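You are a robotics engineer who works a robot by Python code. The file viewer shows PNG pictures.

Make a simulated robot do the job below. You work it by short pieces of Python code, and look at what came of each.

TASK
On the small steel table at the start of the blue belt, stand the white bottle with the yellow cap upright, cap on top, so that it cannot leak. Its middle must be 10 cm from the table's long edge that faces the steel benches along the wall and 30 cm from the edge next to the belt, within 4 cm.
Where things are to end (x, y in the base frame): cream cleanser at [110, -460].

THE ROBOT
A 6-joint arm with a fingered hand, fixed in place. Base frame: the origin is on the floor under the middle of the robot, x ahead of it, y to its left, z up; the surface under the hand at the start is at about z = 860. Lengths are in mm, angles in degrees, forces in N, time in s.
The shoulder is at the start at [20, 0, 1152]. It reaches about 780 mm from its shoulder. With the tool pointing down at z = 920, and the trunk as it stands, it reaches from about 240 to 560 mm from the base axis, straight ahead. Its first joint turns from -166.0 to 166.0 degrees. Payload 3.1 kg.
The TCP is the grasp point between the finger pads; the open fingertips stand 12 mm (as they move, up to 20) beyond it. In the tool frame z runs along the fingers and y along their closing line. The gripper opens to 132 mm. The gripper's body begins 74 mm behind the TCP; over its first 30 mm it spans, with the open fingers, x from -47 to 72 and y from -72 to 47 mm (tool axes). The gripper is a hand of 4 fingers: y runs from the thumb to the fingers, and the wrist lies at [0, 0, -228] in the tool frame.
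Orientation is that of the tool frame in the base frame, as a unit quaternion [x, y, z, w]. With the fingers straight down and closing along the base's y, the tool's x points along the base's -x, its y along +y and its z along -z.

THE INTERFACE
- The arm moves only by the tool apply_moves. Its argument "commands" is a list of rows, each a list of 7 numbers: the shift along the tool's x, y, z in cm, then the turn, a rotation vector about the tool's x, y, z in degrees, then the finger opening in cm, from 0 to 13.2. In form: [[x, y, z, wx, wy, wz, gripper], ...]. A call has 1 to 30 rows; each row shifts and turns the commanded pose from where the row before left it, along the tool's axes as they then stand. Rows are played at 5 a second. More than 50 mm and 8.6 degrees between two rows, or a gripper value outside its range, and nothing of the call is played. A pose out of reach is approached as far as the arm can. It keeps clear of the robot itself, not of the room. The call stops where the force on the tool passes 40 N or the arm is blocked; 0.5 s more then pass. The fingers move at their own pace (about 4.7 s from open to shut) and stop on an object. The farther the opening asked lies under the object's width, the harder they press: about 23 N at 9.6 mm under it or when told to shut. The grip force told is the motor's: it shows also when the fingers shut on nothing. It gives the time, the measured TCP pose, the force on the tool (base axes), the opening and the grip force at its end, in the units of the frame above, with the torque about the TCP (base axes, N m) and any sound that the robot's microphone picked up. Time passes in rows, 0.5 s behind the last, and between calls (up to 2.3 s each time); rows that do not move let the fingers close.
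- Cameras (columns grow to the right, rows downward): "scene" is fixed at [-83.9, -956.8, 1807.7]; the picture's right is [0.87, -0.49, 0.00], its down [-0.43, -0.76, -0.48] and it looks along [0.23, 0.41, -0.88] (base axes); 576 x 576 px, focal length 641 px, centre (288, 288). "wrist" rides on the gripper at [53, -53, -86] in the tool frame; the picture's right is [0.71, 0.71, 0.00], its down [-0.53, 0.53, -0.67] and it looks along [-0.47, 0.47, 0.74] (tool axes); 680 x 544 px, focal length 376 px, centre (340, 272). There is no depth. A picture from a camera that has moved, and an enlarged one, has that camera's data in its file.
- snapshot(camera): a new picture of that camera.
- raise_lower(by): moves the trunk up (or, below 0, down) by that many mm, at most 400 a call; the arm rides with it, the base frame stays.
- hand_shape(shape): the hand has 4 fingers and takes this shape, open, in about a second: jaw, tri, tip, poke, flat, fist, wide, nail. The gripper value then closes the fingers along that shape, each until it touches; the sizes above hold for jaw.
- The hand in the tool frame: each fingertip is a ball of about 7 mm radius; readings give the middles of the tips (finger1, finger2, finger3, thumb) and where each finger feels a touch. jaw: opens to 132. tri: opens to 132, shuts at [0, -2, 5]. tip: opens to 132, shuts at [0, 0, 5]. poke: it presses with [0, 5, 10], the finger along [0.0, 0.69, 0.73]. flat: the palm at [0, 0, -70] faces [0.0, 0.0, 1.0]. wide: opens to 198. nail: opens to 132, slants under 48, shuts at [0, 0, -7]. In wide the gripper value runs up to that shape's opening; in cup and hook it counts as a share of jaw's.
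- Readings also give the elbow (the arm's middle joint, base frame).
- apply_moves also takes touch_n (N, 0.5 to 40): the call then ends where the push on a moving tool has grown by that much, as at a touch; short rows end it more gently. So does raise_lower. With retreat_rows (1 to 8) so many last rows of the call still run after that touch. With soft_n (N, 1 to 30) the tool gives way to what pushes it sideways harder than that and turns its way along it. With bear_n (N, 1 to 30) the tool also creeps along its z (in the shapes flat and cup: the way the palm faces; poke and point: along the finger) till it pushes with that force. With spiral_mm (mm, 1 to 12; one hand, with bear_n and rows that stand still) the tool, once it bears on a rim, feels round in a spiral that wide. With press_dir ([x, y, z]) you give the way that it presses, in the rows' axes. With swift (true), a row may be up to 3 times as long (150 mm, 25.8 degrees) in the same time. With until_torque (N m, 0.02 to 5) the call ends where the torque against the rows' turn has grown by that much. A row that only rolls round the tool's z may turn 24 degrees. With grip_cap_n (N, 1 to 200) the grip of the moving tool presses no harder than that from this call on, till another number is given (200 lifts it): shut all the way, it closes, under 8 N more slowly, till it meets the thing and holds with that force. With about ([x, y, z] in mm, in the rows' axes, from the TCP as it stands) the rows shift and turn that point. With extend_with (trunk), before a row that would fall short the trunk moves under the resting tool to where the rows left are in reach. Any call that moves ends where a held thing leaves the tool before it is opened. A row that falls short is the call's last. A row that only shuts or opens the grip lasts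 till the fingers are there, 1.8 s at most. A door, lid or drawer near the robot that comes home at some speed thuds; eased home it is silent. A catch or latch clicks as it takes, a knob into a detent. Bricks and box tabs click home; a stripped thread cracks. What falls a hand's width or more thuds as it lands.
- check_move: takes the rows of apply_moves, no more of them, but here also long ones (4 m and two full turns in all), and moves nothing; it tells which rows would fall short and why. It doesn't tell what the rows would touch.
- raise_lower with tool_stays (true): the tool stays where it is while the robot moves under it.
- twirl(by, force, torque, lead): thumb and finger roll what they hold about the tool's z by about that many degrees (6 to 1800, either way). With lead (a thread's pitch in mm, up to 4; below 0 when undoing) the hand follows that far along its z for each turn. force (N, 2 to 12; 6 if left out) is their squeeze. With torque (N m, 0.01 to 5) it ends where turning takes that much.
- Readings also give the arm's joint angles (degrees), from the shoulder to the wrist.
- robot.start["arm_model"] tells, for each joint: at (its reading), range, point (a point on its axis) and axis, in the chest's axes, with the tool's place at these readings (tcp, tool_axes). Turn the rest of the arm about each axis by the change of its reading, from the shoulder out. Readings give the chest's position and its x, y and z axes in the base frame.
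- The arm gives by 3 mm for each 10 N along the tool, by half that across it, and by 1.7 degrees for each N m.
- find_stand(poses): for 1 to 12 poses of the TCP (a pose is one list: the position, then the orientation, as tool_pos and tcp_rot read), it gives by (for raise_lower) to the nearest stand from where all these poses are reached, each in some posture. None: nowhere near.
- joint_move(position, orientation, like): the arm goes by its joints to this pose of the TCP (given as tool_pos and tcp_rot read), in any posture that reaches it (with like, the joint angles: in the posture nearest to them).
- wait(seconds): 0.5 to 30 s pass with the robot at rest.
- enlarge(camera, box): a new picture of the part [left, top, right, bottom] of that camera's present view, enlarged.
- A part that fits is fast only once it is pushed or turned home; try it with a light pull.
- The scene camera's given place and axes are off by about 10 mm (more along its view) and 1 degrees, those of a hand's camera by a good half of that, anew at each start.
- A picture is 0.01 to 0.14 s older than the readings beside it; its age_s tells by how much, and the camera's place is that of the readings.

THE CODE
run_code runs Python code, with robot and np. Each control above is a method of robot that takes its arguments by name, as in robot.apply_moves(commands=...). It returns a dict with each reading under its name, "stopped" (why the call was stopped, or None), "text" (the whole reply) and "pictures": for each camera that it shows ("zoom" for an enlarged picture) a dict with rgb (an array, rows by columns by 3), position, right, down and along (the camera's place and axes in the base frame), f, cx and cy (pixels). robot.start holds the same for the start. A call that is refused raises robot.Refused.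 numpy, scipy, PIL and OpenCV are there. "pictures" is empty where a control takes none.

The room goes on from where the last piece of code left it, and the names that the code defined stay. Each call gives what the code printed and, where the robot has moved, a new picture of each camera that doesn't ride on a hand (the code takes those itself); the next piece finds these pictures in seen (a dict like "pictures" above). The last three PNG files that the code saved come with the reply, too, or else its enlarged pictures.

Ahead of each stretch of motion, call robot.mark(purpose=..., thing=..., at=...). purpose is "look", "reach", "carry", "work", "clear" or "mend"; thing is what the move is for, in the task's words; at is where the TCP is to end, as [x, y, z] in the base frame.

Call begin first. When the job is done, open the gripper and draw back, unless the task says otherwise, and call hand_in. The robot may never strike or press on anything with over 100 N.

Request:
begin()

```text
The code runs in /workdir/runs/start0.
time: 0.0
tool_pos: [151.5, -341.3, 1182.0]
tcp_rot: [0.0, 1.0, 0.0, 0.0]
contact_force: [0.2, -0.3, -0.2]
ft_torque: [0.03, 0.0, -0.01]
finger_gap: 131.7
grasp_force: 0.0
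shape: jaw
fingertips: [[72.4, -0.9, 4.9], [0.0, 72.0, 4.9], [-72.1, -0.1, 4.8], [-0.9, -73.1, 4.2]]
joint angles: [68.9, 12.7, 0.0, 84.5, 0.0, 82.8, -158.9]
elbow: [54.7, -85.9, 1412.0]
trunk travel left (down, up): [-277.0, 109.0]
chest position: [0.2, 0.3, 1151.9]
chest axes: [[1.0, 0.0002, -0.0004], [-0.0002, 1.0, 0.0001], [0.0004, -0.0001, 1.0]]
at 0 s; pictures: scene
```

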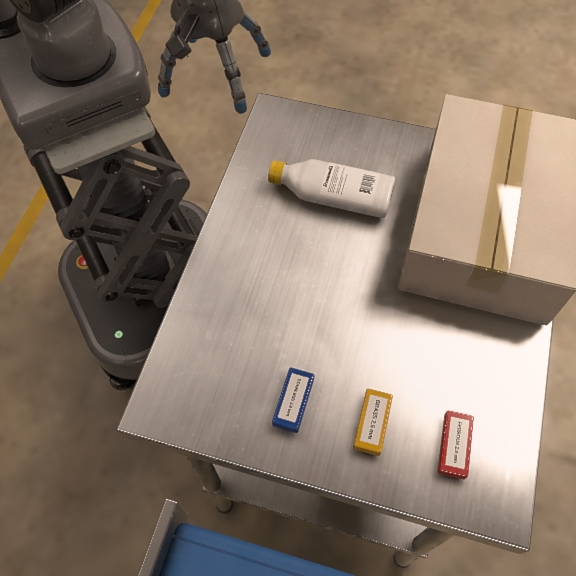

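```python
import json
from PIL import Image
s=robot.start
print({k:v for k,v in s.items() if k not in('pictures','text')})
for c,p in s['pictures'].items():
    print(c,{k:v for k,v in p.items() if k!='rgb'})
w=robot.snapshot(camera='wrist')
pw=w['pictures']['wrist']; print({k:v for k,v in pw.items() if k!='rgb'})
Image.fromarray(pw['rgb']).save('w0.png')
z=robot.enlarge(camera='scene',box=[250,120,410,280])
pz=z['pictures']['zoom']; print({k:v for k,v in pz.items() if k!='rgb'})
Image.fromarray(pz['rgb']).save('z0.png')
```

```text
{'stopped': None, 'time': 0.0, 'tool_pos': [151.5, -341.3, 1182.0], 'tcp_rot': [0.0, 1.0, 0.0, 0.0], 'contact_force': [0.2, -0.3, -0.2], 'ft_torque': [0.03, 0.0, -0.01], 'finger_gap': 131.7, 'grasp_force': 0.0, 'shape': 'jaw', 'fingertips': [[72.4, -0.9, 4.9], [0.0, 72.0, 4.9], [-72.1, -0.1, 4.8], [-0.9, -73.1, 4.2]], 'joint angles': [68.9, 12.7, 0.0, 84.5, 0.0, 82.8, -158.9], 'elbow': [54.7, -85.9, 1412.0], 'trunk travel left (down, up)': [-277.0, 109.0], 'chest position': [0.2, 0.3, 1151.9], 'chest axes': [[1.0, 0.0002, -0.0004], [-0.0002, 1.0, 0.0001], [0.0004, -0.0001, 1.0]], 'arm_model': {'at': [68.94, 12.73, 0.0, 84.49, 0.0, 82.78, -158.95], 'range': [[-164.0, 164.0], [-84.0, 118.0], [0.0, 0.0], [2.0, 147.0], [-164.0, 164.0], [-115.0, 115.0], [-172.0, 172.0]], 'point': [[19.6, 0.1, -150.4], [19.6, 0.1, 0.7], [26.1, -16.9, 81.1], [53.0, -87.0, 261.3], [85.4, -171.0, 283.7], [150.9, -341.2, 260.7], [150.9, -341.2, 190.7]], 'axis': [[0.0004, -0.0001, -1.0], [0.9332, 0.3594, 0.0003], [0.0, 0.0, 0.0], [0.9332, 0.3594, 0.0003], [0.3566, -0.9258, -0.1255], [0.9332, 0.3594, 0.0003], [0.0003, -0.0001, -1.0]], 'slides': [False, False, False, False, False, False, False], 'tcp': [151.0, -341.2, 32.8], 'tool_axes': [[-1.0, -0.0002, -0.0003], [-0.0002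, 1.0, -0.0001], [0.0003, -0.0001, -1.0]]}}
scene {'position': array([ -83.9, -956.8, 1807.7]), 'right': array([ 0.8699, -0.4933,  0.    ]), 'down': array([-0.4337, -0.7649, -0.4762]), 'along': array([ 0.2349,  0.4143, -0.8793]), 'f': 641.1, 'cx': 288.0, 'cy': 288.0, 'age_s': 0.043}
wrist {'position': array([  99.1, -393.9, 1270.2]), 'right': array([-0.7074,  0.7068,  0.0008]), 'down': array([0.5264, 0.5261, 0.668 ]), 'along': array([ 0.4716,  0.473 , -0.7442]), 'f': 376.1, 'cx': 340.0, 'cy': 272.0, 'age_s': 0.04}
{'position': array([  99.1, -393.9, 1270.2]), 'right': array([-0.7074,  0.7068,  0.0008]), 'down': array([0.5264, 0.5261, 0.668 ]), 'along': array([ 0.4716,  0.473 , -0.7442]), 'f': 376.1, 'cx': 340.0, 'cy': 272.0, 'age_s': 0.04}
{'position': array([ -83.9, -956.8, 1807.7]), 'right': array([ 0.8699, -0.4933,  0.    ]), 'down': array([-0.4337, -0.7649, -0.4762]), 'along': array([ 0.2349,  0.4143, -0.8793]), 'f': 2307.9, 'cx': 136.8, 'cy': 604.8, 'age_s': 0.043}
at 0 s; pictures: w0.png, z0.png
```

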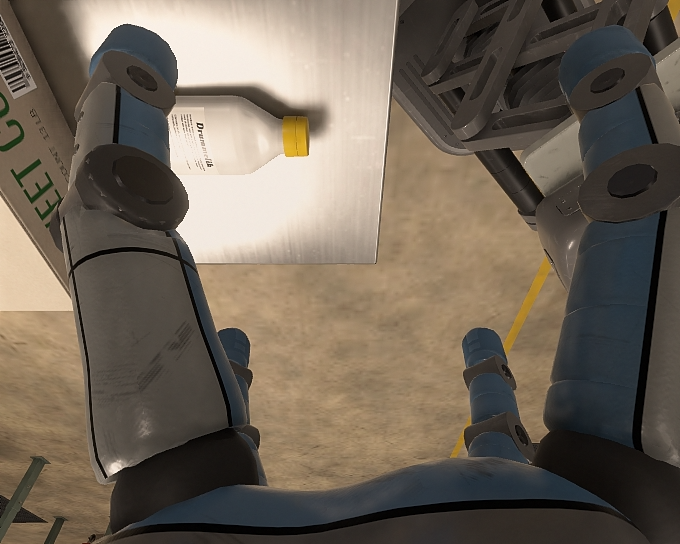

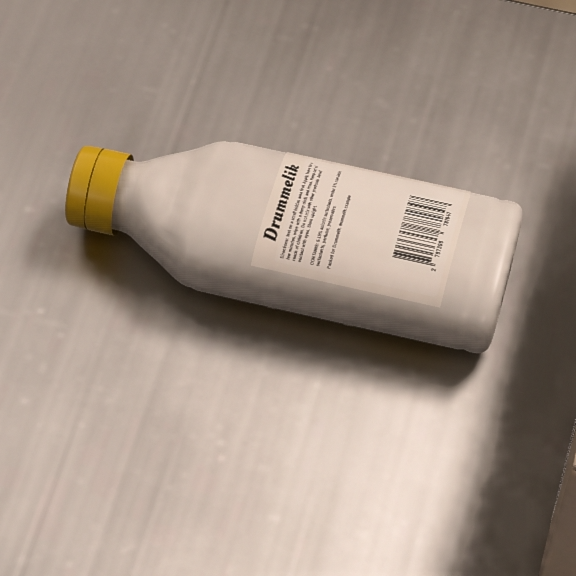

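```python
ps=s['pictures']['scene']
def ray(p,u,v):
    d=np.array(p['along'])+np.array(p['right'])*(u-p['cx'])/p['f']+np.array(p['down'])*(v-p['cy'])/p['f']
    return np.array(p['position'],float),d/np.linalg.norm(d)
def onz(p,u,v,z):
    o,d=ray(p,u,v); return o+d*(z-o[2])/d[2]
def proj(p,X):
    d=np.array(X,float)-p['position']; a=d@p['along']
    return np.array([p['cx']+p['f']*(d@p['right'])/a,p['cy']+p['f']*(d@p['down'])/a])
def tri(*rs):
    A=np.zeros((3,3));b=np.zeros(3)
    for o,d in rs:
        M=np.eye(3)-np.outer(d,d);A+=M;b+=M@o
    X=np.linalg.solve(A,b)
    return X,[np.linalg.norm(np.cross(X-o,d)) for o,d in rs]
np.set_printoptions(precision=1,suppress=True)
for n,uv in dict(c1=(258,94),c2=(118,429),c3=(529,551),boxA=(399,289),boxB=(545,324),blue=(295,402),yel=(372,424),red=(456,447)).items():
    print(n,onz(ps,*uv,860))
print('corner wrist',onz(pw,377,263,860), tri(ray(ps,258,94),ray(pw,377,263)))
print('cap top',tri(ray(pz,72,186),ray(pw,309,136)))
print('cap bottom',tri(ray(pz,122,194),ray(pw,283,137)))
for zz in (880,890):
  for n,uv in dict(captop=(73,186),cap1=(85,146),cap2=(70,226),sh1=(225,142),sh2=(188,287),b1=(522,205),b2=(488,352)).items():
    print(zz,n,onz(pz,*uv,zz))
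zw=robot.enlarge(camera='wrist',box=[160,50,340,200]); pzw=zw['pictures']['zoom']
Image.fromarray(pzw['rgb']).save('z1.png')
z2=robot.enlarge(camera='scene',box=[130,0,300,130]); 
Image.fromarray(z2['pictures']['zoom']['rgb']).save('z2.png')
z3=robot.enlarge(camera='scene',box=[340,70,576,340]); pz3=z3['pictures']['zoom']
Image.fromarray(pz3['rgb']).save('z3.png')
```

```text
c1 [335.6 -94.6 860. ]
c2 [-171.7 -593.8  860. ]
c3 [  254.7 -1031.7   860. ]
boxA [ 330.5 -603.9  860. ]
boxB [ 501.1 -775.2  860. ]
blue [  80.6 -688.5  860. ]
yel [ 164.4 -775.6  860. ]
red [ 253.7 -866.2  860. ]
corner wrist [ 309.2 -107.9  860. ] (array([331.3, -87.5, 842. ]), [np.float64(11.926497055357103), np.float64(11.926497055357018)])
cap top (array([ 237.1, -309.1,  899.4]), [np.float64(9.693037055696774), np.float64(9.693037055696724)])
cap bottom (array([ 256.4, -326.3,  899. ]), [np.float64(9.551255183567898), np.float64(9.551255183567985)])
880 captop [ 254.9 -293.7  880. ]
880 cap1 [ 272.7 -274.1  880. ]
880 cap2 [ 241.4 -315.1  880. ]
880 sh1 [ 336.4 -307.2  880. ]
880 sh2 [ 274.  -376.9  880. ]
880 b1 [ 446.1 -416.   880. ]
880 b2 [ 381.3 -482.4  880. ]
890 captop [ 251.2 -300.8  890. ]
890 cap1 [ 268.8 -281.4  890. ]
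890 cap2 [ 237.9 -322.1  890. ]
890 sh1 [ 331.9 -314.2  890. ]
890 sh2 [ 270.1 -383.1  890. ]
890 b1 [ 440.4 -421.9  890. ]
890 b2 [ 376.3 -487.5  890. ]
at 0 s; pictures: z1.png, z2.png, z3.png
```

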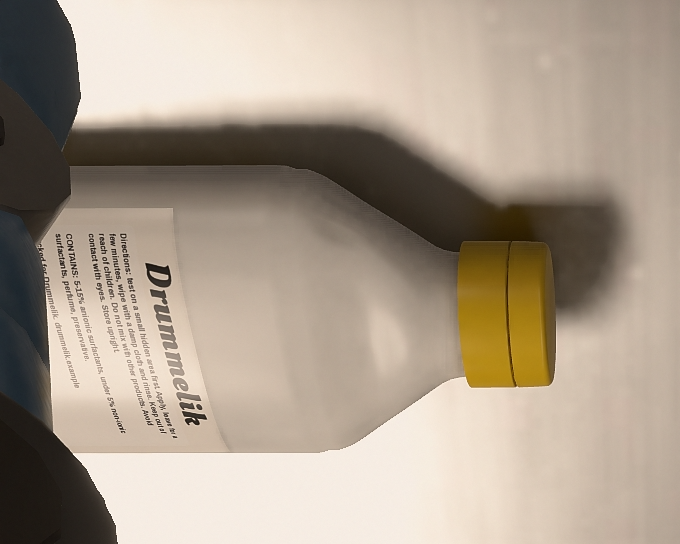

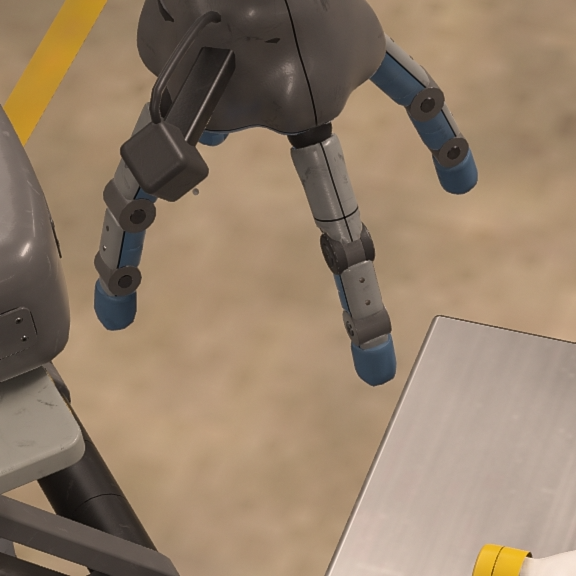

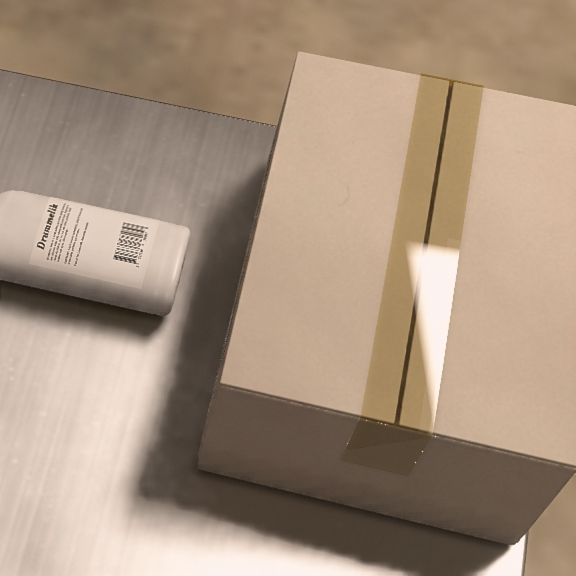

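```python
from scipy.spatial.transform import Rotation as Rot, Slerp
import cv2
pz2=z2['pictures']['zoom']
R0=Rot.from_quat(s['tcp_rot']);P0=np.array(s['tool_pos'])
tips=[P0+R0.apply(t) for t in s['fingertips']]
im=pz2['rgb'].copy(); iw=pw['rgb'].copy()
for t in tips:
    q=proj(pz2,t);print(t,q,proj(pw,t));cv2.circle(im,tuple(int(x) for x in q),3,(255,0,0),-1)
    cv2.circle(iw,tuple(int(x) for x in proj(pw,t)),3,(255,0,0),-1)
Image.fromarray(im).save('a.png');Image.fromarray(iw).save('b.png')
N=np.array([1,-1,0])/2**.5;E=np.array([1,1,0])/2**.5;Z=np.array([0,0,1.])
def ne(X): return np.array([X@N,X@E,X[2]])
def base(n,e,z): return n*N+e*E+z*Z
for uv in [(377,263),(398,0),(200,264),(88,170),(45,20)]: print(uv,ne(onz(pw,*uv,860)))
for zz in (880,885,890):
    print(zz,[ne(onz(pzw,*uv,zz)) for uv in [(548,242),(550,387),(462,241),(470,387),(80,166),(285,166),(60,452),(325,452)]])
z4=robot.enlarge(camera='scene',box=[330,150,410,230]); pz4=z4['pictures']['zoom']
Image.fromarray(pz4['rgb']).save('c.png')
```

```text
[  79.1 -342.2 1177.1] [121.6 359.3] [565.8  68.9]
[ 151.5 -269.3 1177.1] [209.1 180.2] [465.2 348.1]
[ 223.6 -341.4 1177.2] [446.4 227.2] [214.3 348.4]
[ 152.4 -414.4 1177.8] [373.8 409.6] [106.5  73.5]
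(377, 263) [295.  142.4 860. ]
(398, 0) [ 296.7 -165.1  860. ]
(200, 264) [549.3 144.2 860. ]
(88, 170) [645.   -1.8 860. ]
(45, 20) [ 618.  -150.1  860. ]
880 [array([381.4, -70.5, 880. ]), array([383.3, -27.6, 880. ]), array([405.5, -70.7, 880. ]), array([407.4, -27.6, 880. ]), array([506.8, -90.6, 880. ]), array([451.4, -90.6, 880. ]), array([537.2,  -6.2, 880. ]), array([454.6,  -6.2, 880. ])]
885 [array([381. , -72.2, 885. ]), array([382.8, -29.9, 885. ]), array([404.8, -72.5, 885. ]), array([406.6, -29.9, 885. ]), array([504.8, -92.1, 885. ]), array([450.1, -92.1, 885. ]), array([534.8,  -8.8, 885. ]), array([453.3,  -8.8, 885. ])]
890 [array([380.6, -74. , 890. ]), array([382.4, -32.2, 890. ]), array([404. , -74.3, 890. ]), array([405.9, -32.2, 890. ]), array([502.8, -93.6, 890. ]), array([448.7, -93.6, 890. ]), array([532.4, -11.4, 890. ]), array([451.9, -11.4, 890. ])]
at 0 s; pictures: a.png, b.png, c.png
```

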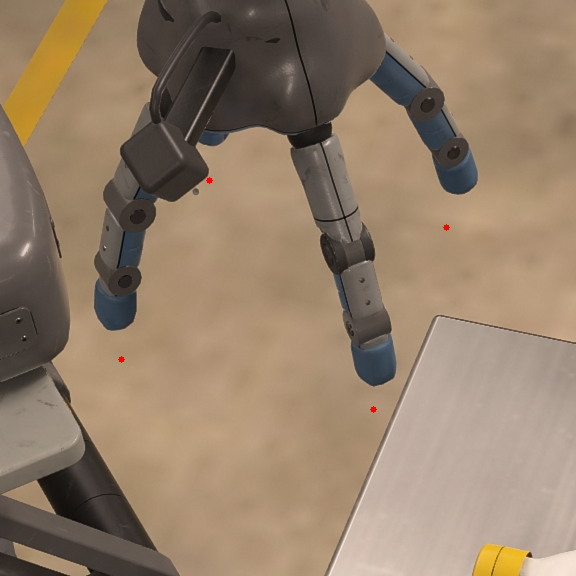

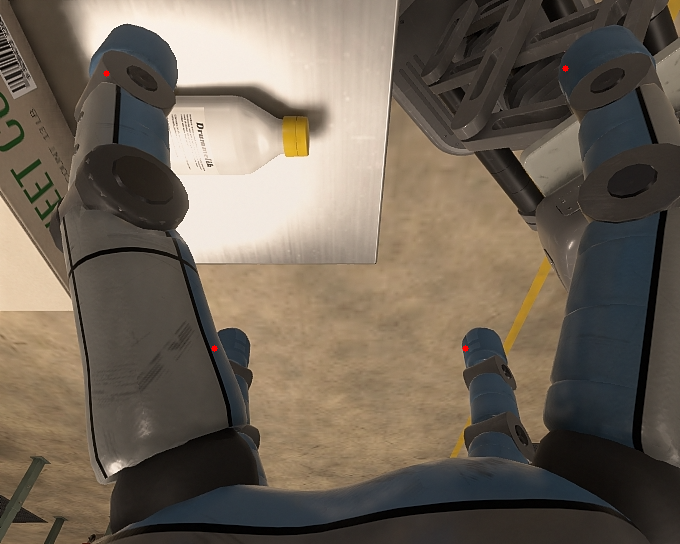

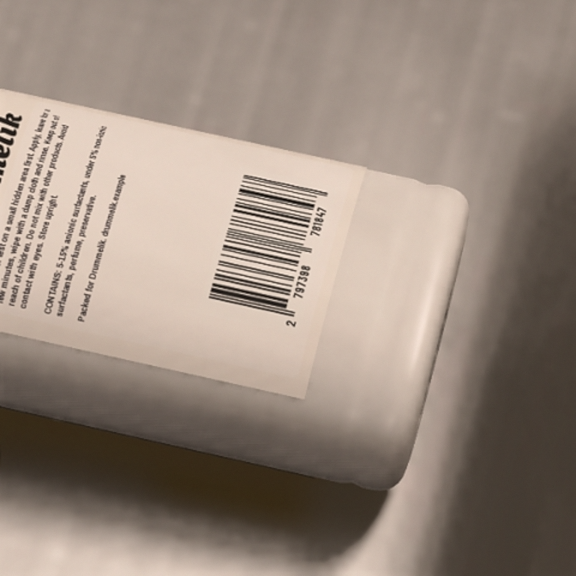

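```python
from scipy.optimize import least_squares
def corr(p,c):
    B=np.array([p['right'],p['down'],p['along']]).T
    B2=B@Rot.from_rotvec(np.radians(c[3:])).as_matrix()
    q=dict(p);q['position']=np.array(p['position'])+B@c[:3];q['right'],q['down'],q['along']=B2.T
    return q
known=[('s',pz2,(115,311),tips[0],3),('s',pz2,(457,176),tips[2],3),('s',pz2,(375,365),tips[3],3),('s',pz2,(213,128),tips[1],4),
       ('w',pw,(481,345),tips[1],3),('w',pw,(232,345),tips[2],3),('w',pw,(597,62),tips[0],8),('w',pw,(137,62),tips[3],8)]
pairs={'D':[('s',pz,(272,235)),('w',pzw,(158,275))],'k':[('s',pz,(292,168)),('w',pzw,(194,418))],
 'lab':[('s',pz,(250,266)),('w',pzw,(173,208))],'seam':[('s',pz,(94,189)),('w',pzw,(513.5,314))]}
def res(x):
    C={'s':x[:6],'w':x[6:12]};r=list(x[:6]/[10,10,15,1,1,1])+list(x[6:12]/[6,6,8,.6,.6,.6])
    for c,p,uv,X,sg in known: r+=list((proj(corr(p,C[c]),X)-uv)/sg)
    n0,e0,n1,e1,zt=x[12:17]
    r.append((zt-860)/5)
    for c,p,uv,X in [('s',ps,(258.7,93.5),base(n0,e1,zt)),('s',ps,(118,429.5),base(n0,e0,zt)),('s',ps,(529,551),base(n1,e0,zt)),('w',pw,(377,263),base(n0,e1,zt))]:
        r+=list((proj(corr(p,C[c]),X)-uv)/1.)
    r.append((ne(onz(corr(pw,C['w']),398,0,zt))[0]-n0)/1.5); r.append((ne(onz(corr(pw,C['w']),200,264,zt))[1]-e1)/1.5)
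    for k,obs in pairs.items():
        X,_=tri(*[ray(corr(p,C[c]),*uv) for c,p,uv in obs])
        for c,p,uv in obs: r+=list((proj(corr(p,C[c]),X)-uv)/2)
    return np.array(r)
sol=least_squares(res,np.r_[np.zeros(12),303,-547,903,153,860]);x=sol.x;print(x,sol.cost)
C={'s':x[:6],'w':x[6:12]}
for k,obs in pairs.items():
    X,d=tri(*[ray(corr(p,C[c]),*uv) for c,p,uv in obs]);print(k,ne(X),d)
zc=tri(*[ray(corr(p,C[c]),*uv) for c,p,uv in pairs['seam']])[0][2]
for n,uv in dict(cap1=(85,146),cap2=(70,226),sh1=(225,142),sh2=(188,287),b1=(522,203),b2=(488,354)).items(): print(n,ne(onz(corr(pz,C['s']),*uv,zc)))
print([ne(onz(corr(pzw,C['w']),*uv,zc)) for uv in [(548,242),(550,387),(80,166),(285,166),(60,452),(325,452)]])
p3=corr(pz3,C['s']);b=onz(p3,198,467,x[16]);print('box',ne(b))
for h in (950,1000,1020,1050):print(h,ne(onz(p3,220,384,h)),ne(onz(p3,298,52,h)))
```

```text
[   7.3    3.4   28.5   -0.4   -0.6   -0.4   -5.8    2.1   -0.     0.2
   -0.4   -0.   304.7 -546.5  899.2  144.7  858.1] 5.927037284828331
D [492.7 -70.6 905.5] [np.float64(0.2736504825151677), np.float64(0.2736504825150803)]
k [492.1 -30.3 906.5] [np.float64(0.16479272115906007), np.float64(0.16479272115924312)]
lab [486.5 -86.  899.3] [np.float64(0.051121731094931636), np.float64(0.05112173109496109)]
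seam [400.2 -52.9 886.9] [np.float64(0.3494818880289243), np.float64(0.349481888028959)]
cap1 [388.2 -29.1 886.9]
cap2 [395.3 -77.8 886.9]
sh1 [453.7  -7.9 886.9]
sh2 [459.5 -96.9 886.9]
b1 [601.5  -5.  886.9]
b2 [604.  -95.5 886.9]
[array([389.3, -72.8, 886.9]), array([391.3, -30.6, 886.9]), array([513. , -92.9, 886.9]), array([458.3, -92.8, 886.9]), array([543.3,  -9.9, 886.9]), array([461.7,  -9.8, 886.9])]
box [ 653.  -204.8  858.1]
950 [ 651.6 -186.6  950. ] [651.8 144.3 950. ]
1000 [ 649.8 -218.9 1000. ] [ 650.   92. 1000.]
1020 [ 649.  -231.8 1020. ] [ 649.2   71.2 1020. ]
1050 [ 648.  -251.2 1050. ] [ 648.1   39.8 1050. ]
at 0 s; pictures: none, as the robot has not moved
```

```python
def Rfrom(zdir,camdir):
    zdir=zdir/np.linalg.norm(zdir);c=camdir-zdir*(camdir@zdir);c/=np.linalg.norm(c)
    r=np.cross(zdir,c)   # (x+y)/sqrt2
    return Rot.from_matrix(np.array([(c+r)/2**.5,(r-c)/2**.5,zdir]).T)
def rows_from(P,R,poses):
    rows=[]
    for p,r,g in poses:
        rows.append([float(v) for v in list(R.inv().apply(p-P)/10)+list(np.degrees((R.inv()*r).as_rotvec()))+[g/10]]);P,R=p,r
    return rows
def ease(n,a=0.25):
    t=(np.arange(n)+.5)/n;v=np.minimum(1,np.minimum(t,1-t)/a);return np.cumsum(v)/v.sum()
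def cur(r): return np.array(r['tool_pos']),Rot.from_quat(r['tcp_rot'])
am=s['arm_model']
def fk(q):
    Rr=Rot.identity();T=np.zeros(3);pts=[];axs=[]
    for i in range(7):
        a=np.array(am['axis'][i]);p=np.array(am['point'][i]);pts.append(Rr.apply(p)+T+[0,0,1150]);axs.append(Rr.apply(a))
        Ri=Rot.from_rotvec(a*np.radians(q[i]-am['at'][i]));T=T+Rr.apply(p-Ri.apply(p));Rr=Rr*Ri
    return Rr.apply(am['tcp'])+T+[0,0,1150],Rr*Rot.from_matrix(np.array(am['tool_axes']).T),pts,axs
def ik(P,R,q0):
    def f(q):
        p,r,_,_=fk(q);return np.r_[p-P,np.degrees((r.inv()*R).as_rotvec())*3,(q-q0)*1e-3]
    so=least_squares(f,np.array(q0,float));return so.x,so.cost
th=np.radians(6)
Rg=Rfrom(-Z*np.cos(th)+N*np.sin(th),-N);Pg=base(523,-51,880)
Ph=Pg-Rg.apply([0,0,85])
q=np.array(s['joint angles'])
sl=Slerp([0,1],Rot.concatenate([R0,Rg]))
def bez(ps_,t):
    ps_=[np.array(p) for p in ps_]
    while len(ps_)>1: ps_=[a*(1-t)+b*t for a,b in zip(ps_[:-1],ps_[1:])]
    return ps_[0]
app=[(bez([P0,Ph-Rg.apply([0,0,110]),Ph],t),sl(min(t,1)),170) for t in ease(15)]
for p,r,g in app: q,c=ik(p,r,q)
print(q,c)
q,c=ik(Pg,Rg,q);print('grasp',q,c)
for yaw in (0,20):
    d=-E*np.cos(np.radians(yaw))+N*np.sin(np.radians(yaw))
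    Rf=Rfrom(d*np.cos(th)-Z*np.sin(th),Z);Pf=np.array([110,-460,940.])
    s2=Slerp([0,1],Rot.concatenate([Rg,Rf]));qq=q.copy()
    for t in np.linspace(0,1,9):
        qq,c=ik(bez([Pg,Pg+150*Z,Pf+100*Z,Pf],t),s2(t),qq);print(yaw,qq,round(c,2),ne(fk(qq)[2][5]))
    print(fk(qq)[3][5]*100)
rows=rows_from(P0,R0,app);print(np.array(rows))
print(robot.check_move(commands=[r[:6]+[13.2] for r in rows])['text'])
```

```text
[ 52.8  50.   -0.   71.1   1.   53.  -53.3] 7.563895671497255e-07
grasp [ 52.6  61.9  -0.   67.    1.1  45.1 -53.4] 0.00011130076448326658
0 [ 52.6  61.9  -0.   67.    1.1  45.1 -53.4] 0.0 [ 499.1  -51.  1106.6]
0 [ 49.5  62.   -0.   55.5  -9.5  64.2 -54.3] 0.0 [ 525.8  -26.3 1155.1]
0 [ 47.8  63.   -0.   47.8 -18.7  77.9 -60.8] 0.0 [ 537.8  -11.9 1181.1]
0 [ 47.2  61.9  -0.   48.9 -28.8  83.7 -68.1] 0.0 [ 536.2   -5.9 1185.7]
0 [ 47.3  59.1  -0.   57.8 -40.   83.1 -73. ] 0.0 [ 522.7   -6.1 1170.7]
0 [ 47.9  57.   -0.   69.4 -52.4  80.  -74.3] 0.0 [ 499.3  -10.3 1138.4]
0 [ 48.8  57.7  -0.   80.2 -66.   77.5 -72. ] 0.0 [ 469.1  -16.2 1091.2]
0 [ 49.7  62.2  -0.   87.7 -80.2  78.1 -67.6] 0.0 [ 435.6  -20.8 1032. ]
0 [ 50.1  71.   -0.   89.9 -92.9  82.7 -64.2] 0.0 [403.  -20.8 963.9]
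[-64.4  69.2 -32.6]
20 [ 52.6  61.9  -0.   67.    1.1  45.1 -53.4] 0.0 [ 499.1  -51.  1106.6]
20 [ 48.8  60.2  -0.   59.4 -11.5  60.7 -54.2] 0.0 [ 519.4  -20.  1154.2]
20 [ 46.6  58.3  -0.   57.6 -22.5  70.  -59.9] 0.0 [ 522.8   -0.2 1178.7]
20 [ 45.5  54.7  -0.   64.  -34.5  72.2 -65.4] 0.0 [ 510.8    9.4 1181.7]
20 [ 45.5  50.8  -0.   75.6 -48.2  69.8 -67.6] 0.0 [ 485.5   10.1 1165.1]
20 [ 46.4  48.5  -0.   88.7 -64.6  66.6 -65.2] 0.0 [ 450.     3.5 1131.8]
20 [ 48.2  49.7  -0.  100.4 -83.5  66.3 -58.6] 0.0 [ 408.3   -8.3 1085. ]
20 [  50.9   55.6   -0.   108.2 -102.6   71.7  -51.3] 0.0 [ 365.1  -22.3 1027.9]
20 [  53.9   66.1   -0.   110.3 -118.5   82.3  -48.2] 0.0 [325.5 -34.5 963.9]
[-90.2  42.7  -5.6]
[[-0.4 -0.1  0.3  0.  -0.1  1.1 17. ]
 [-1.2 -0.3  0.8  0.  -0.2  3.2 17. ]
 [-1.9 -0.4  1.3  0.  -0.4  5.3 17. ]
 [-2.5 -0.3  1.8 -0.  -0.6  7.4 17. ]
 [-2.4 -0.   2.   0.  -0.6  8.  17. ]
 [-2.1  0.3  2.  -0.  -0.6  8.  17. ]
 [-1.8  0.5  2.   0.  -0.6  8.  17. ]
 [-1.4  0.6  2.   0.  -0.6  8.  17. ]
 [-1.1  0.6  2.   0.  -0.6  8.  17. ]
 [-0.8  0.6  2.   0.  -0.6  8.  17. ]
 [-0.5  0.5  2.   0.  -0.6  8.  17. ]
 [-0.3  0.3  1.9 -0.  -0.6  7.4 17. ]
 [-0.1  0.1  1.3  0.  -0.4  5.3 17. ]
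 [-0.   0.   0.8  0.  -0.2  3.2 17. ]
 [-0.   0.   0.3  0.  -0.1  1.1 17. ]]
every row is in reach
fingertips at the last pose, as now bent (base frame): [[328.0, -328.0, 956.0], [399.0, -400.0, 967.0], [327.0, -472.0, 967.0], [255.0, -400.0, 956.0]]
at 0 s; pictures: scene
```

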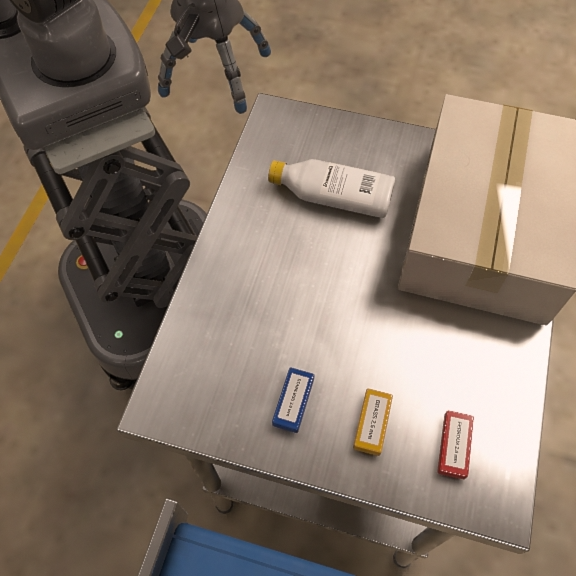

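```python
robot.mark(purpose='reach',thing='white bottle with the yellow cap',at=[float(v) for v in Pg])
r=robot.hand_shape(shape='wide');print(r['text'])
r=robot.apply_moves(commands=rows_from(P0,R0,app));print(r['text'])
w1=robot.snapshot(camera='wrist')['pictures']['wrist'];Image.fromarray(w1['rgb']).save('w1.png')
zz=robot.enlarge(camera='scene',box=[220,0,480,260])['pictures']['zoom'];Image.fromarray(zz['rgb']).save('z.png')
```

```text
time: 0.9
tool_pos: [151.8, -341.5, 1182.2]
tcp_rot: [0.0, 1.0, 0.0, -0.001]
contact_force: [-0.6, -0.2, 0.2]
ft_torque: [0.0, 0.02, -0.01]
finger_gap: 195.6
grasp_force: 0.0
shape: wide
fingertips: [[105.0, 0.0, -17.8], [-0.4, 104.0, -16.6], [-103.3, -0.1, -17.1], [-0.1, -103.1, -16.8]]
joint angles: [68.9, 12.8, 0.0, 84.4, 0.0, 82.9, -158.9]
elbow: [54.7, -85.9, 1412.0]
trunk travel left (down, up): [-277.0, 109.0]
chest position: [0.2, 0.3, 1151.9]
chest axes: [[1.0, 0.0, -0.0004], [0.0, 1.0, 0.0001], [0.0004, -0.0001, 1.0]]
time: 5.1
tool_pos: [328.1, -399.9, 965.8]
tcp_rot: [0.705, 0.707, -0.001, 0.052]
contact_force: [-0.6, 0.2, -0.8]
ft_torque: [0.0, 0.05, 0.01]
finger_gap: 169.0
grasp_force: 0.1
shape: wide
fingertips: [[91.5, -0.1, -6.5], [0.2, 91.7, -5.9], [-90.9, -0.5, -6.4], [-0.5, -90.7, -8.0]]
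joint angles: [52.8, 49.5, 0.0, 71.5, 0.9, 53.0, -53.3]
elbow: [157.8, -182.1, 1305.6]
joints allow a turn about the tool's z of: [220.0, -120.0]
trunk travel left (down, up): [-277.0, 109.0]
chest position: [0.9, -1.1, 1151.0]
chest axes: [[1.0, 0.0, -0.0008], [0.0, 1.0, 0.0003], [0.0008, -0.0003, 1.0]]
at 5 s; pictures: scene, w1.png, z.png
```

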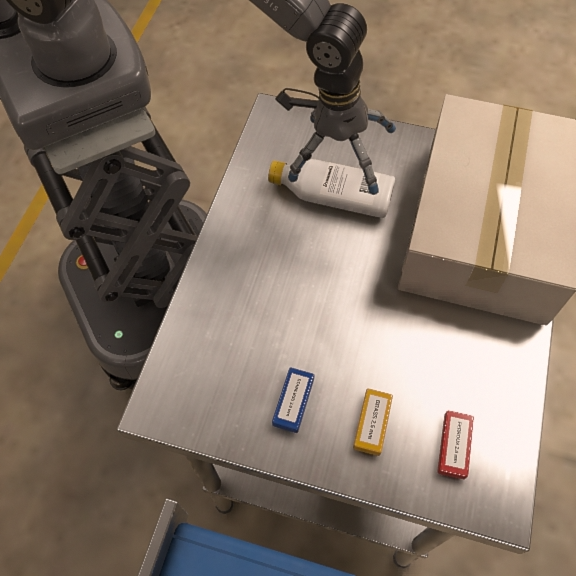

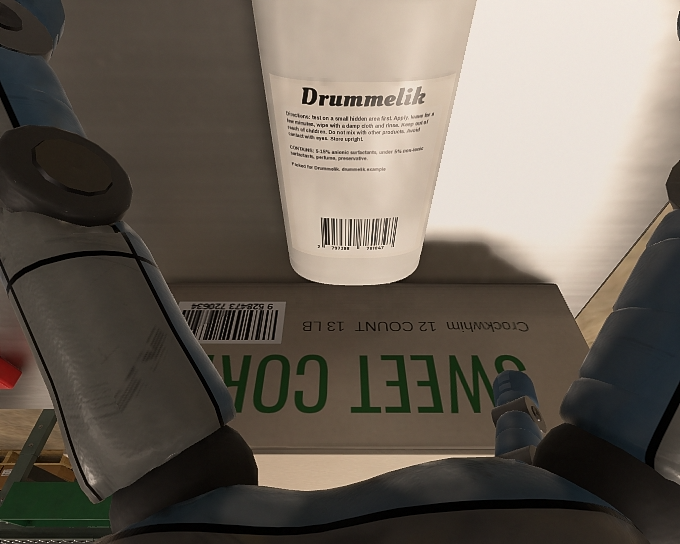

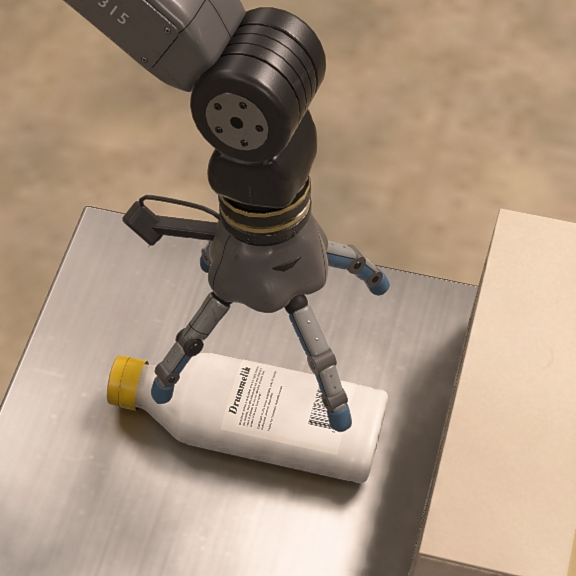

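```python
P1,R1=cur(r);t1=[P1+R1.apply(t) for t in r['fingertips']]
print([ne(t) for t in t1]);print([proj(corr(zz,C['s']),t) for t in t1],[proj(corr(w1,C['w']),t) for t in t1])
known+= [('s',zz,(380,286),t1[1],2),('s',zz,(340,421),t1[2],2),('s',zz,(162,393),t1[3],2),('w',w1,(509,386),t1[1],3)]
pairs['D'].append(('w',w1,(307,97)));pairs['k'].append(('w',w1,(420,97)));pairs['lab'].append(('w',w1,(270,74)))
pairs['bc1']=[('s',pz4,(209,297)),('w',w1,(320,218))];pairs['bc2']=[('s',pz4,(245,176)),('w',w1,(398,217))]
sol=least_squares(res,x);x=sol.x;print(x,sol.cost);C={'s':x[:6],'w':x[6:12]}
for k,obs in pairs.items():
    X,d=tri(*[ray(corr(p,C[c]),*uv) for c,p,uv in obs]);print(k,ne(X),np.array(d))
for uv in [(252,5),(476,5),(270,130),(447,130),(290,262),(420,262)]: print(uv,ne(onz(corr(w1,C['w']),*uv,886)))
print('bottom',ne(onz(corr(w1,C['w']),355,284,902)),'box',ne(onz(corr(w1,C['w']),500,284,x[16])))
```

```text
[array([449.5,  13.7, 965.4]), array([578.3,  14.4, 978.2]), array([ 577.9, -115.2,  978.9]), array([ 450.7, -115.4,  967.3])]
[array([209.8, 263.2]), array([379.5, 286.3]), array([340.8, 422.8]), array([164.7, 393.5])] [array([738.6,   2.2]), array([517.2, 389. ]), array([200.8, 388.8]), array([19.6, 15.6])]
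[   8.6    4.7   26.4   -0.4   -0.7   -0.3   -5.5    2.3   -0.8    0.2
   -0.2   -0.   303.1 -547.7  900.2  147.5  856.1] 11.30291581472915
D [492.3 -69.6 903.4] [0.4 0.3 0.4]
k [492.1 -27.7 903. ] [0.3 0.3 0.4]
lab [486.4 -84.3 896.1] [0.2 0.2 0.3]
seam [399.3 -50.9 883.6] [0.3 0.3]
bc1 [550.1 -67.2 904.5] [0.3 0.3]
bc2 [550.3 -29.1 903.2] [0.1 0.1]
(252, 5) [467.  -89.1 886. ]
(476, 5) [467.1  -8.8 886. ]
(270, 130) [514.1 -89.2 886. ]
(447, 130) [514.1  -9.4 886. ]
(290, 262) [600.4 -88.9 886. ]
(420, 262) [600.2  -8.3 886. ]
bottom [602.5 -48.8 902. ] box [656.3  67.1 856.1]
at 5 s; pictures: none, as the robot has not moved
```

```python
th=np.radians(3)
Rg=Rfrom(-Z*np.cos(th)+N*np.sin(th),-N);Pg=base(520,-49,880)
robot.mark(purpose='reach',thing='white bottle with the yellow cap',at=[float(v) for v in Pg])
Pc,Rc=app[-1][0],app[-1][1]
sl=Slerp([0,1],Rot.concatenate([Rc,Rg]))
dn=[(Pc+(Pg-Pc)*t,sl(min(t,1)),170-20*t) for t in ease(7,.35)]
r=robot.apply_moves(commands=rows_from(Pc,Rc,dn));print(r['text']);print(ne(cur(r)[0]))
w2=robot.snapshot(camera='wrist')['pictures']['wrist'];Image.fromarray(w2['rgb']).save('w2.png')
zz2=robot.enlarge(camera='scene',box=[250,90,410,250])['pictures']['zoom'];Image.fromarray(zz2['rgb']).save('z.png')
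```

```text
time: 7.0
tool_pos: [332.0, -402.1, 881.7]
tcp_rot: [0.707, 0.707, 0.0, 0.027]
contact_force: [-0.4, 0.3, -0.9]
ft_torque: [-0.02, -0.03, 0.0]
finger_gap: 147.2
grasp_force: 0.1
shape: wide
fingertips: [[81.3, -0.1, -0.5], [0.1, 80.7, 0.3], [-80.3, 0.0, 0.1], [-0.4, -81.7, -0.3]]
joint angles: [52.4, 63.1, 0.0, 64.0, 0.5, 49.8, -52.8]
elbow: [181.7, -208.1, 1247.2]
joints allow a turn about the tool's z of: [220.0, -120.0]
trunk travel left (down, up): [-277.0, 109.0]
chest position: [1.0, -1.3, 1151.0]
chest axes: [[1.0, 0.0, -0.001], [0.0, 1.0, 0.0005], [0.001, -0.0005, 1.0]]
[519.1 -49.6 881.7]
at 7 s; pictures: scene, w2.png, z.png
```

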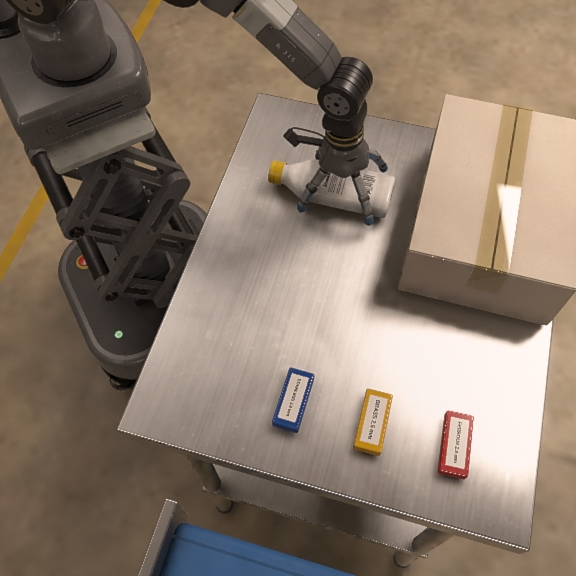

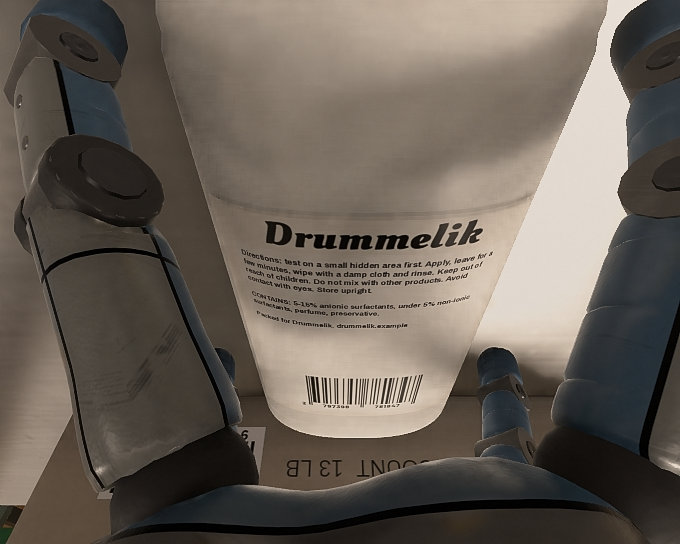

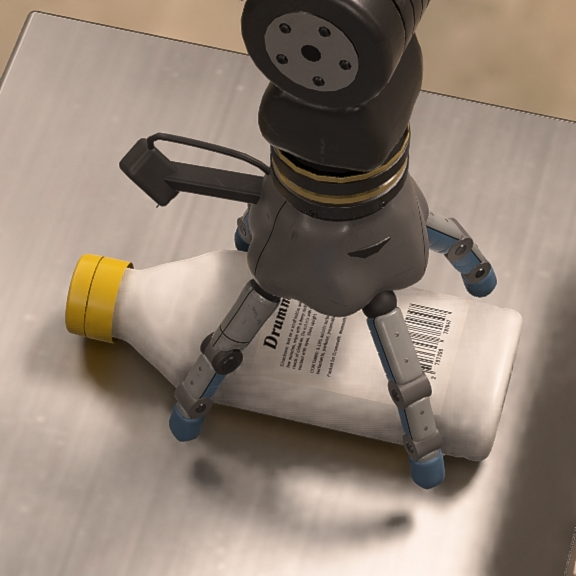

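```python
pairs['D'].append(('w',w2,(277,235)));pairs['k'].append(('w',w2,(473,235)));pairs['lab'].append(('w',w2,(206,199)))
pairs['bc1'].append(('w',w2,(305,377)));pairs['bc2'].append(('w',w2,(423,375)))
sol=least_squares(res,x);x=sol.x;print(x,sol.cost);C={'s':x[:6],'w':x[6:12]}
F={}
for k,obs in pairs.items():
    X,d=tri(*[ray(corr(p,C[c]),*uv) for c,p,uv in obs]);print(k,ne(X),np.array(d));F[k]=X
P2,R2=cur(r);print([ne(P2+R2.apply(t)) for t in r['fingertips']])
for uv in [(160,30),(603,30),(206,199),(540,190),(270,410),(443,410)]: print(uv,ne(onz(corr(w2,C['w']),*uv,887)))
```

```text
[   9.9    6.9   26.5   -0.2   -0.8   -0.3   -6.9    1.    -1.8   -0.1
    0.     0.2  301.9 -547.7  899.2  149.4  855.5] 18.57306137880514
D [491.6 -69.4 903. ] [0.7 0.3 1.1 0.6]
k [491.4 -27.5 903. ] [0.1 0.3 0.3 0.6]
lab [485.7 -84.4 896.7] [0.1 0.4 0.1 0.6]
seam [398.5 -50.2 883.2] [0.3 0.3]
bc1 [549.6 -67.1 904. ] [0.4 0.8 0.6]
bc2 [549.8 -29.  903.1] [0.1 0.5 0.5]
[array([461.6,   7.8, 879.1]), array([576. ,   7.6, 884.5]), array([ 575.8, -106.3,  884.7]), array([ 461.7, -107.6,  878.9])]
(160, 30) [457.  -87.6 887. ]
(603, 30) [457.  -8. 887.]
(206, 199) [492.9 -88.4 887. ]
(540, 190) [490.5  -6.8 887. ]
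(270, 410) [609.4 -87.9 887. ]
(443, 410) [609.9  -7.1 887. ]
at 7 s; pictures: none, as the robot has not moved
```

```python
Pg2=Pg+base(1,1.3,-2.3)
robot.mark(purpose='reach',thing='white bottle with the yellow cap',at=[float(v) for v in Pg2])
cl=[(Pg2,Rg,100)]*8
r=robot.apply_moves(commands=rows_from(Pg,Rg,cl));print(r['text']);P3,R3=cur(r);print(ne(P3),[ne(P3+R3.apply(t)) for t in r['fingertips']])
w3=robot.snapshot(camera='wrist')['pictures']['wrist'];Image.fromarray(w3['rgb']).save('w3.png')
zz3=robot.enlarge(camera='scene',box=[250,90,410,250])['pictures']['zoom'];Image.fromarray(zz3['rgb']).save('z.png')
```

```text
time: 9.0
tool_pos: [334.3, -403.1, 879.2]
tcp_rot: [0.707, 0.707, 0.0, 0.027]
contact_force: [0.3, 0.6, -0.3]
mean force: [-0.04, 0.09, 0.01]
ft_torque: [0.0, -0.02, -0.07]
finger_gap: 107.3
grasp_force: 18.7
shape: wide
fingertips: [[57.4, -0.5, 5.4], [0.3, 59.8, 5.0], [-60.2, 0.7, 5.3], [0.3, -60.9, 5.9]]
touch: [[56.0, -2.2, 0.1], [-2.3, 58.5, 3.9], [-57.3, 1.5, 3.2], [3.3, -58.6, -12.8]]
joint angles: [52.3, 63.8, 0.0, 63.2, 0.5, 49.9, -52.6]
elbow: [178.3, -205.1, 1243.2]
joints allow a turn about the tool's z of: [220.0, -120.0]
trunk travel left (down, up): [-277.0, 109.0]
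chest position: [1.1, -1.4, 1151.0]
chest axes: [[1.0, 0.0, -0.0011], [0.0, 1.0, 0.0005], [0.0011, -0.0005, 1.0]]
[521.4 -48.6 879.2] [array([480.8,  -8.4, 871.6]), array([563.7,  -6.2, 876.5]), array([564.7, -90.7, 876.2]), array([478.5, -91.5, 871. ])]
at 9 s; pictures: scene, w3.png, z.png
```

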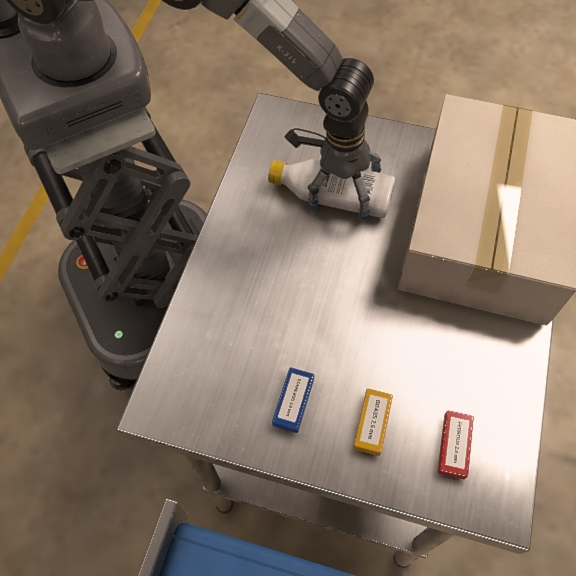

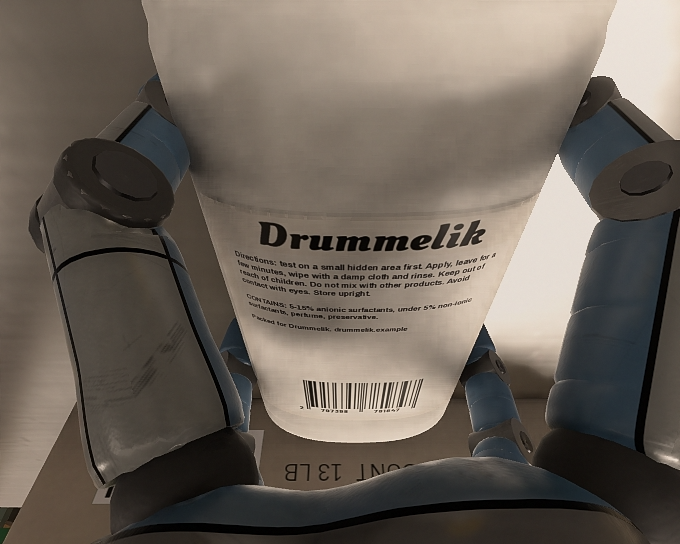

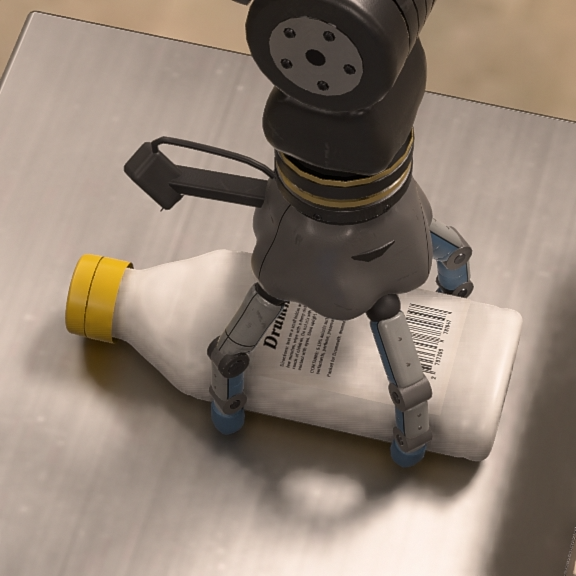

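```python
Rf=Rfrom(-E*np.cos(th)-Z*np.sin(th),Z)
# bottle in the tool frame
botT=Rg.inv().apply(base(603,-48.5,882)-P3)
Ft={k:R3.inv().apply(X-P3) for k,X in F.items()}
corn=np.array([R3.inv().apply(base(n,e,z_)-P3) for n in(390,603) for e in(-90,-7) for z_ in(859,905)])
Pf=np.array([110,-460,860.])-Rf.apply(botT);print(Pf)
robot.mark(purpose='carry',thing='white bottle with the yellow cap',at=[float(v) for v in Pf])
Pl=Pg2+base(-8,-3,55)
lf=[(Pg2,Rg,90)]+[(bez([Pg2,Pg2+28*Z,Pl],t),Rg,90) for t in ease(6,.4)]
r=robot.apply_moves(commands=rows_from(Pg2,Rg,lf));print(r['text'])
w4=robot.snapshot(camera='wrist')['pictures']['wrist'];Image.fromarray(w4['rgb']).save('w4.png')
```

```text
[ 108.1 -462.1  941.6]
time: 10.8
tool_pos: [326.8, -398.7, 934.1]
tcp_rot: [0.706, 0.708, -0.002, 0.024]
contact_force: [-0.6, -0.6, -6.8]
ft_torque: [-0.06, -0.07, -0.02]
finger_gap: 107.3
grasp_force: 22.8
shape: wide
fingertips: [[57.4, -0.5, 5.4], [0.3, 59.8, 5.0], [-60.2, 0.7, 5.3], [0.3, -60.9, 5.9]]
touch: [[55.7, -2.6, 0.5], [-1.4, 57.4, 2.9], [-58.0, 2.3, 2.6], [3.3, -59.6, -12.4]]
joint angles: [52.6, 55.1, 0.0, 67.6, 0.3, 54.5, -52.9]
elbow: [169.1, -195.6, 1279.8]
joints allow a turn about the tool's z of: [220.0, -120.0]
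trunk travel left (down, up): [-277.0, 109.0]
chest position: [1.3, -1.1, 1151.8]
chest axes: [[1.0, 0.0, -0.0014], [0.0, 1.0, 0.0009], [0.0014, -0.0009, 1.0]]
at 11 s; pictures: scene, w4.png
```

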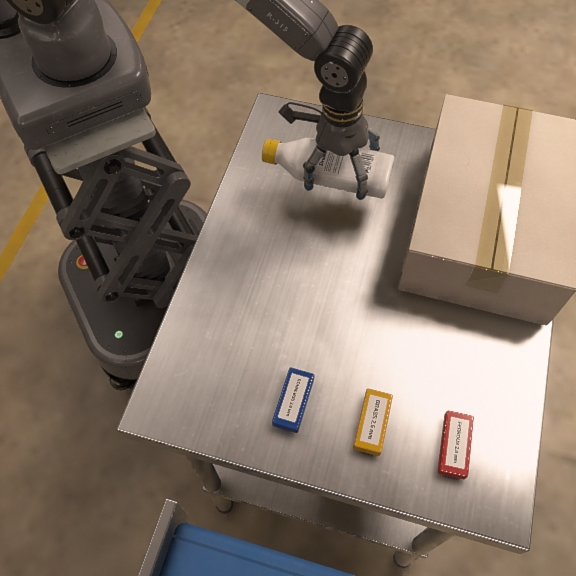

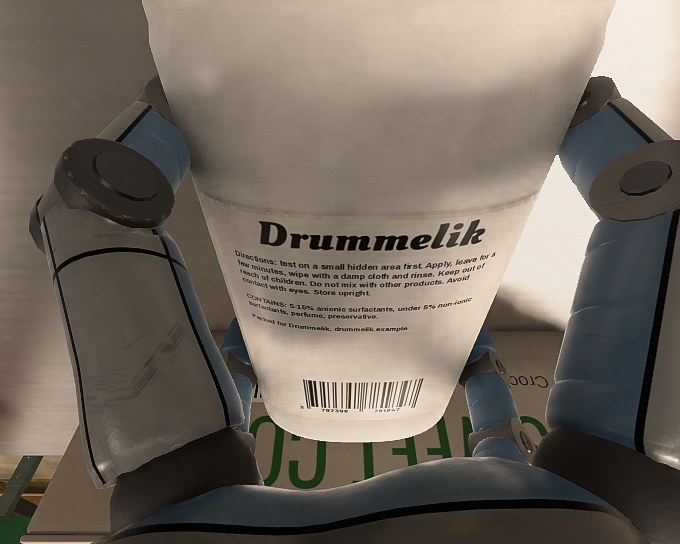

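```python
Pa=Pf+22*Z
sl=Slerp([0,1],Rot.concatenate([Rg,Rf]))
ca=[(bez([Pl,Pl+base(-15,-15,50),Pa+base(15,30,45),Pa],t),sl(min(t,1)),90) for t in ease(22,.28)]
q=np.array(r['joint angles']);ok=True
for p,rr,g in ca:
    q,c=ik(p,rr,q);cs=np.array([ne(p+rr.apply(k)) for k in corn])
    if c>1 or cs[:,2].min()<878 or cs[:,0].max()>630: ok=False;print('bad',q,c,cs[:,2].min(),cs[:,0].max())
rows=rows_from(Pl,Rg,ca)
ck=robot.check_move(commands=rows)['text'];print(ck,ok)
if ok and 'every row is in reach' in ck:
    r=robot.apply_moves(commands=rows);print(r['text'])
    w5=robot.snapshot(camera='wrist')['pictures']['wrist'];Image.fromarray(w5['rgb']).save('w5.png')
    zz5=robot.enlarge(camera='scene',box=[130,110,350,330])['pictures']['zoom'];Image.fromarray(zz5['rgb']).save('z.png')
```

```text
every row is in reach
fingertips at the last pose, as now bent (base frame): [[75.0, -439.0, 1006.0], [76.0, -434.0, 923.0], [136.0, -494.0, 923.0], [133.0, -499.0, 1009.0]] True
time: 15.7
tool_pos: [109.1, -462.6, 966.2]
tcp_rot: [0.001, 0.726, -0.485, -0.488]
contact_force: [-0.1, 0.4, -7.5]
ft_torque: [0.0, 0.02, -0.02]
finger_gap: 107.5
grasp_force: 22.5
shape: wide
fingertips: [[57.4, -0.5, 5.4], [0.3, 59.8, 5.0], [-60.2, 0.7, 5.3], [0.3, -60.9, 5.9]]
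touch: [[56.2, -1.8, -0.4], [-2.6, 58.1, 2.2], [-58.3, 1.7, 3.3], [2.9, -59.3, -13.1]]
joint angles: [50.5, 68.2, 0.0, 92.0, -94.1, 85.3, -64.7]
elbow: [190.8, -208.1, 1227.4]
joints allow a turn about the tool's z of: [230.0, -100.0]
trunk travel left (down, up): [-277.0, 109.0]
chest position: [0.9, -1.2, 1151.8]
chest axes: [[1.0, 0.0, -0.001], [0.0, 1.0, 0.001], [0.001, -0.001, 1.0]]
at 16 s; pictures: scene, w5.png, z.png
```

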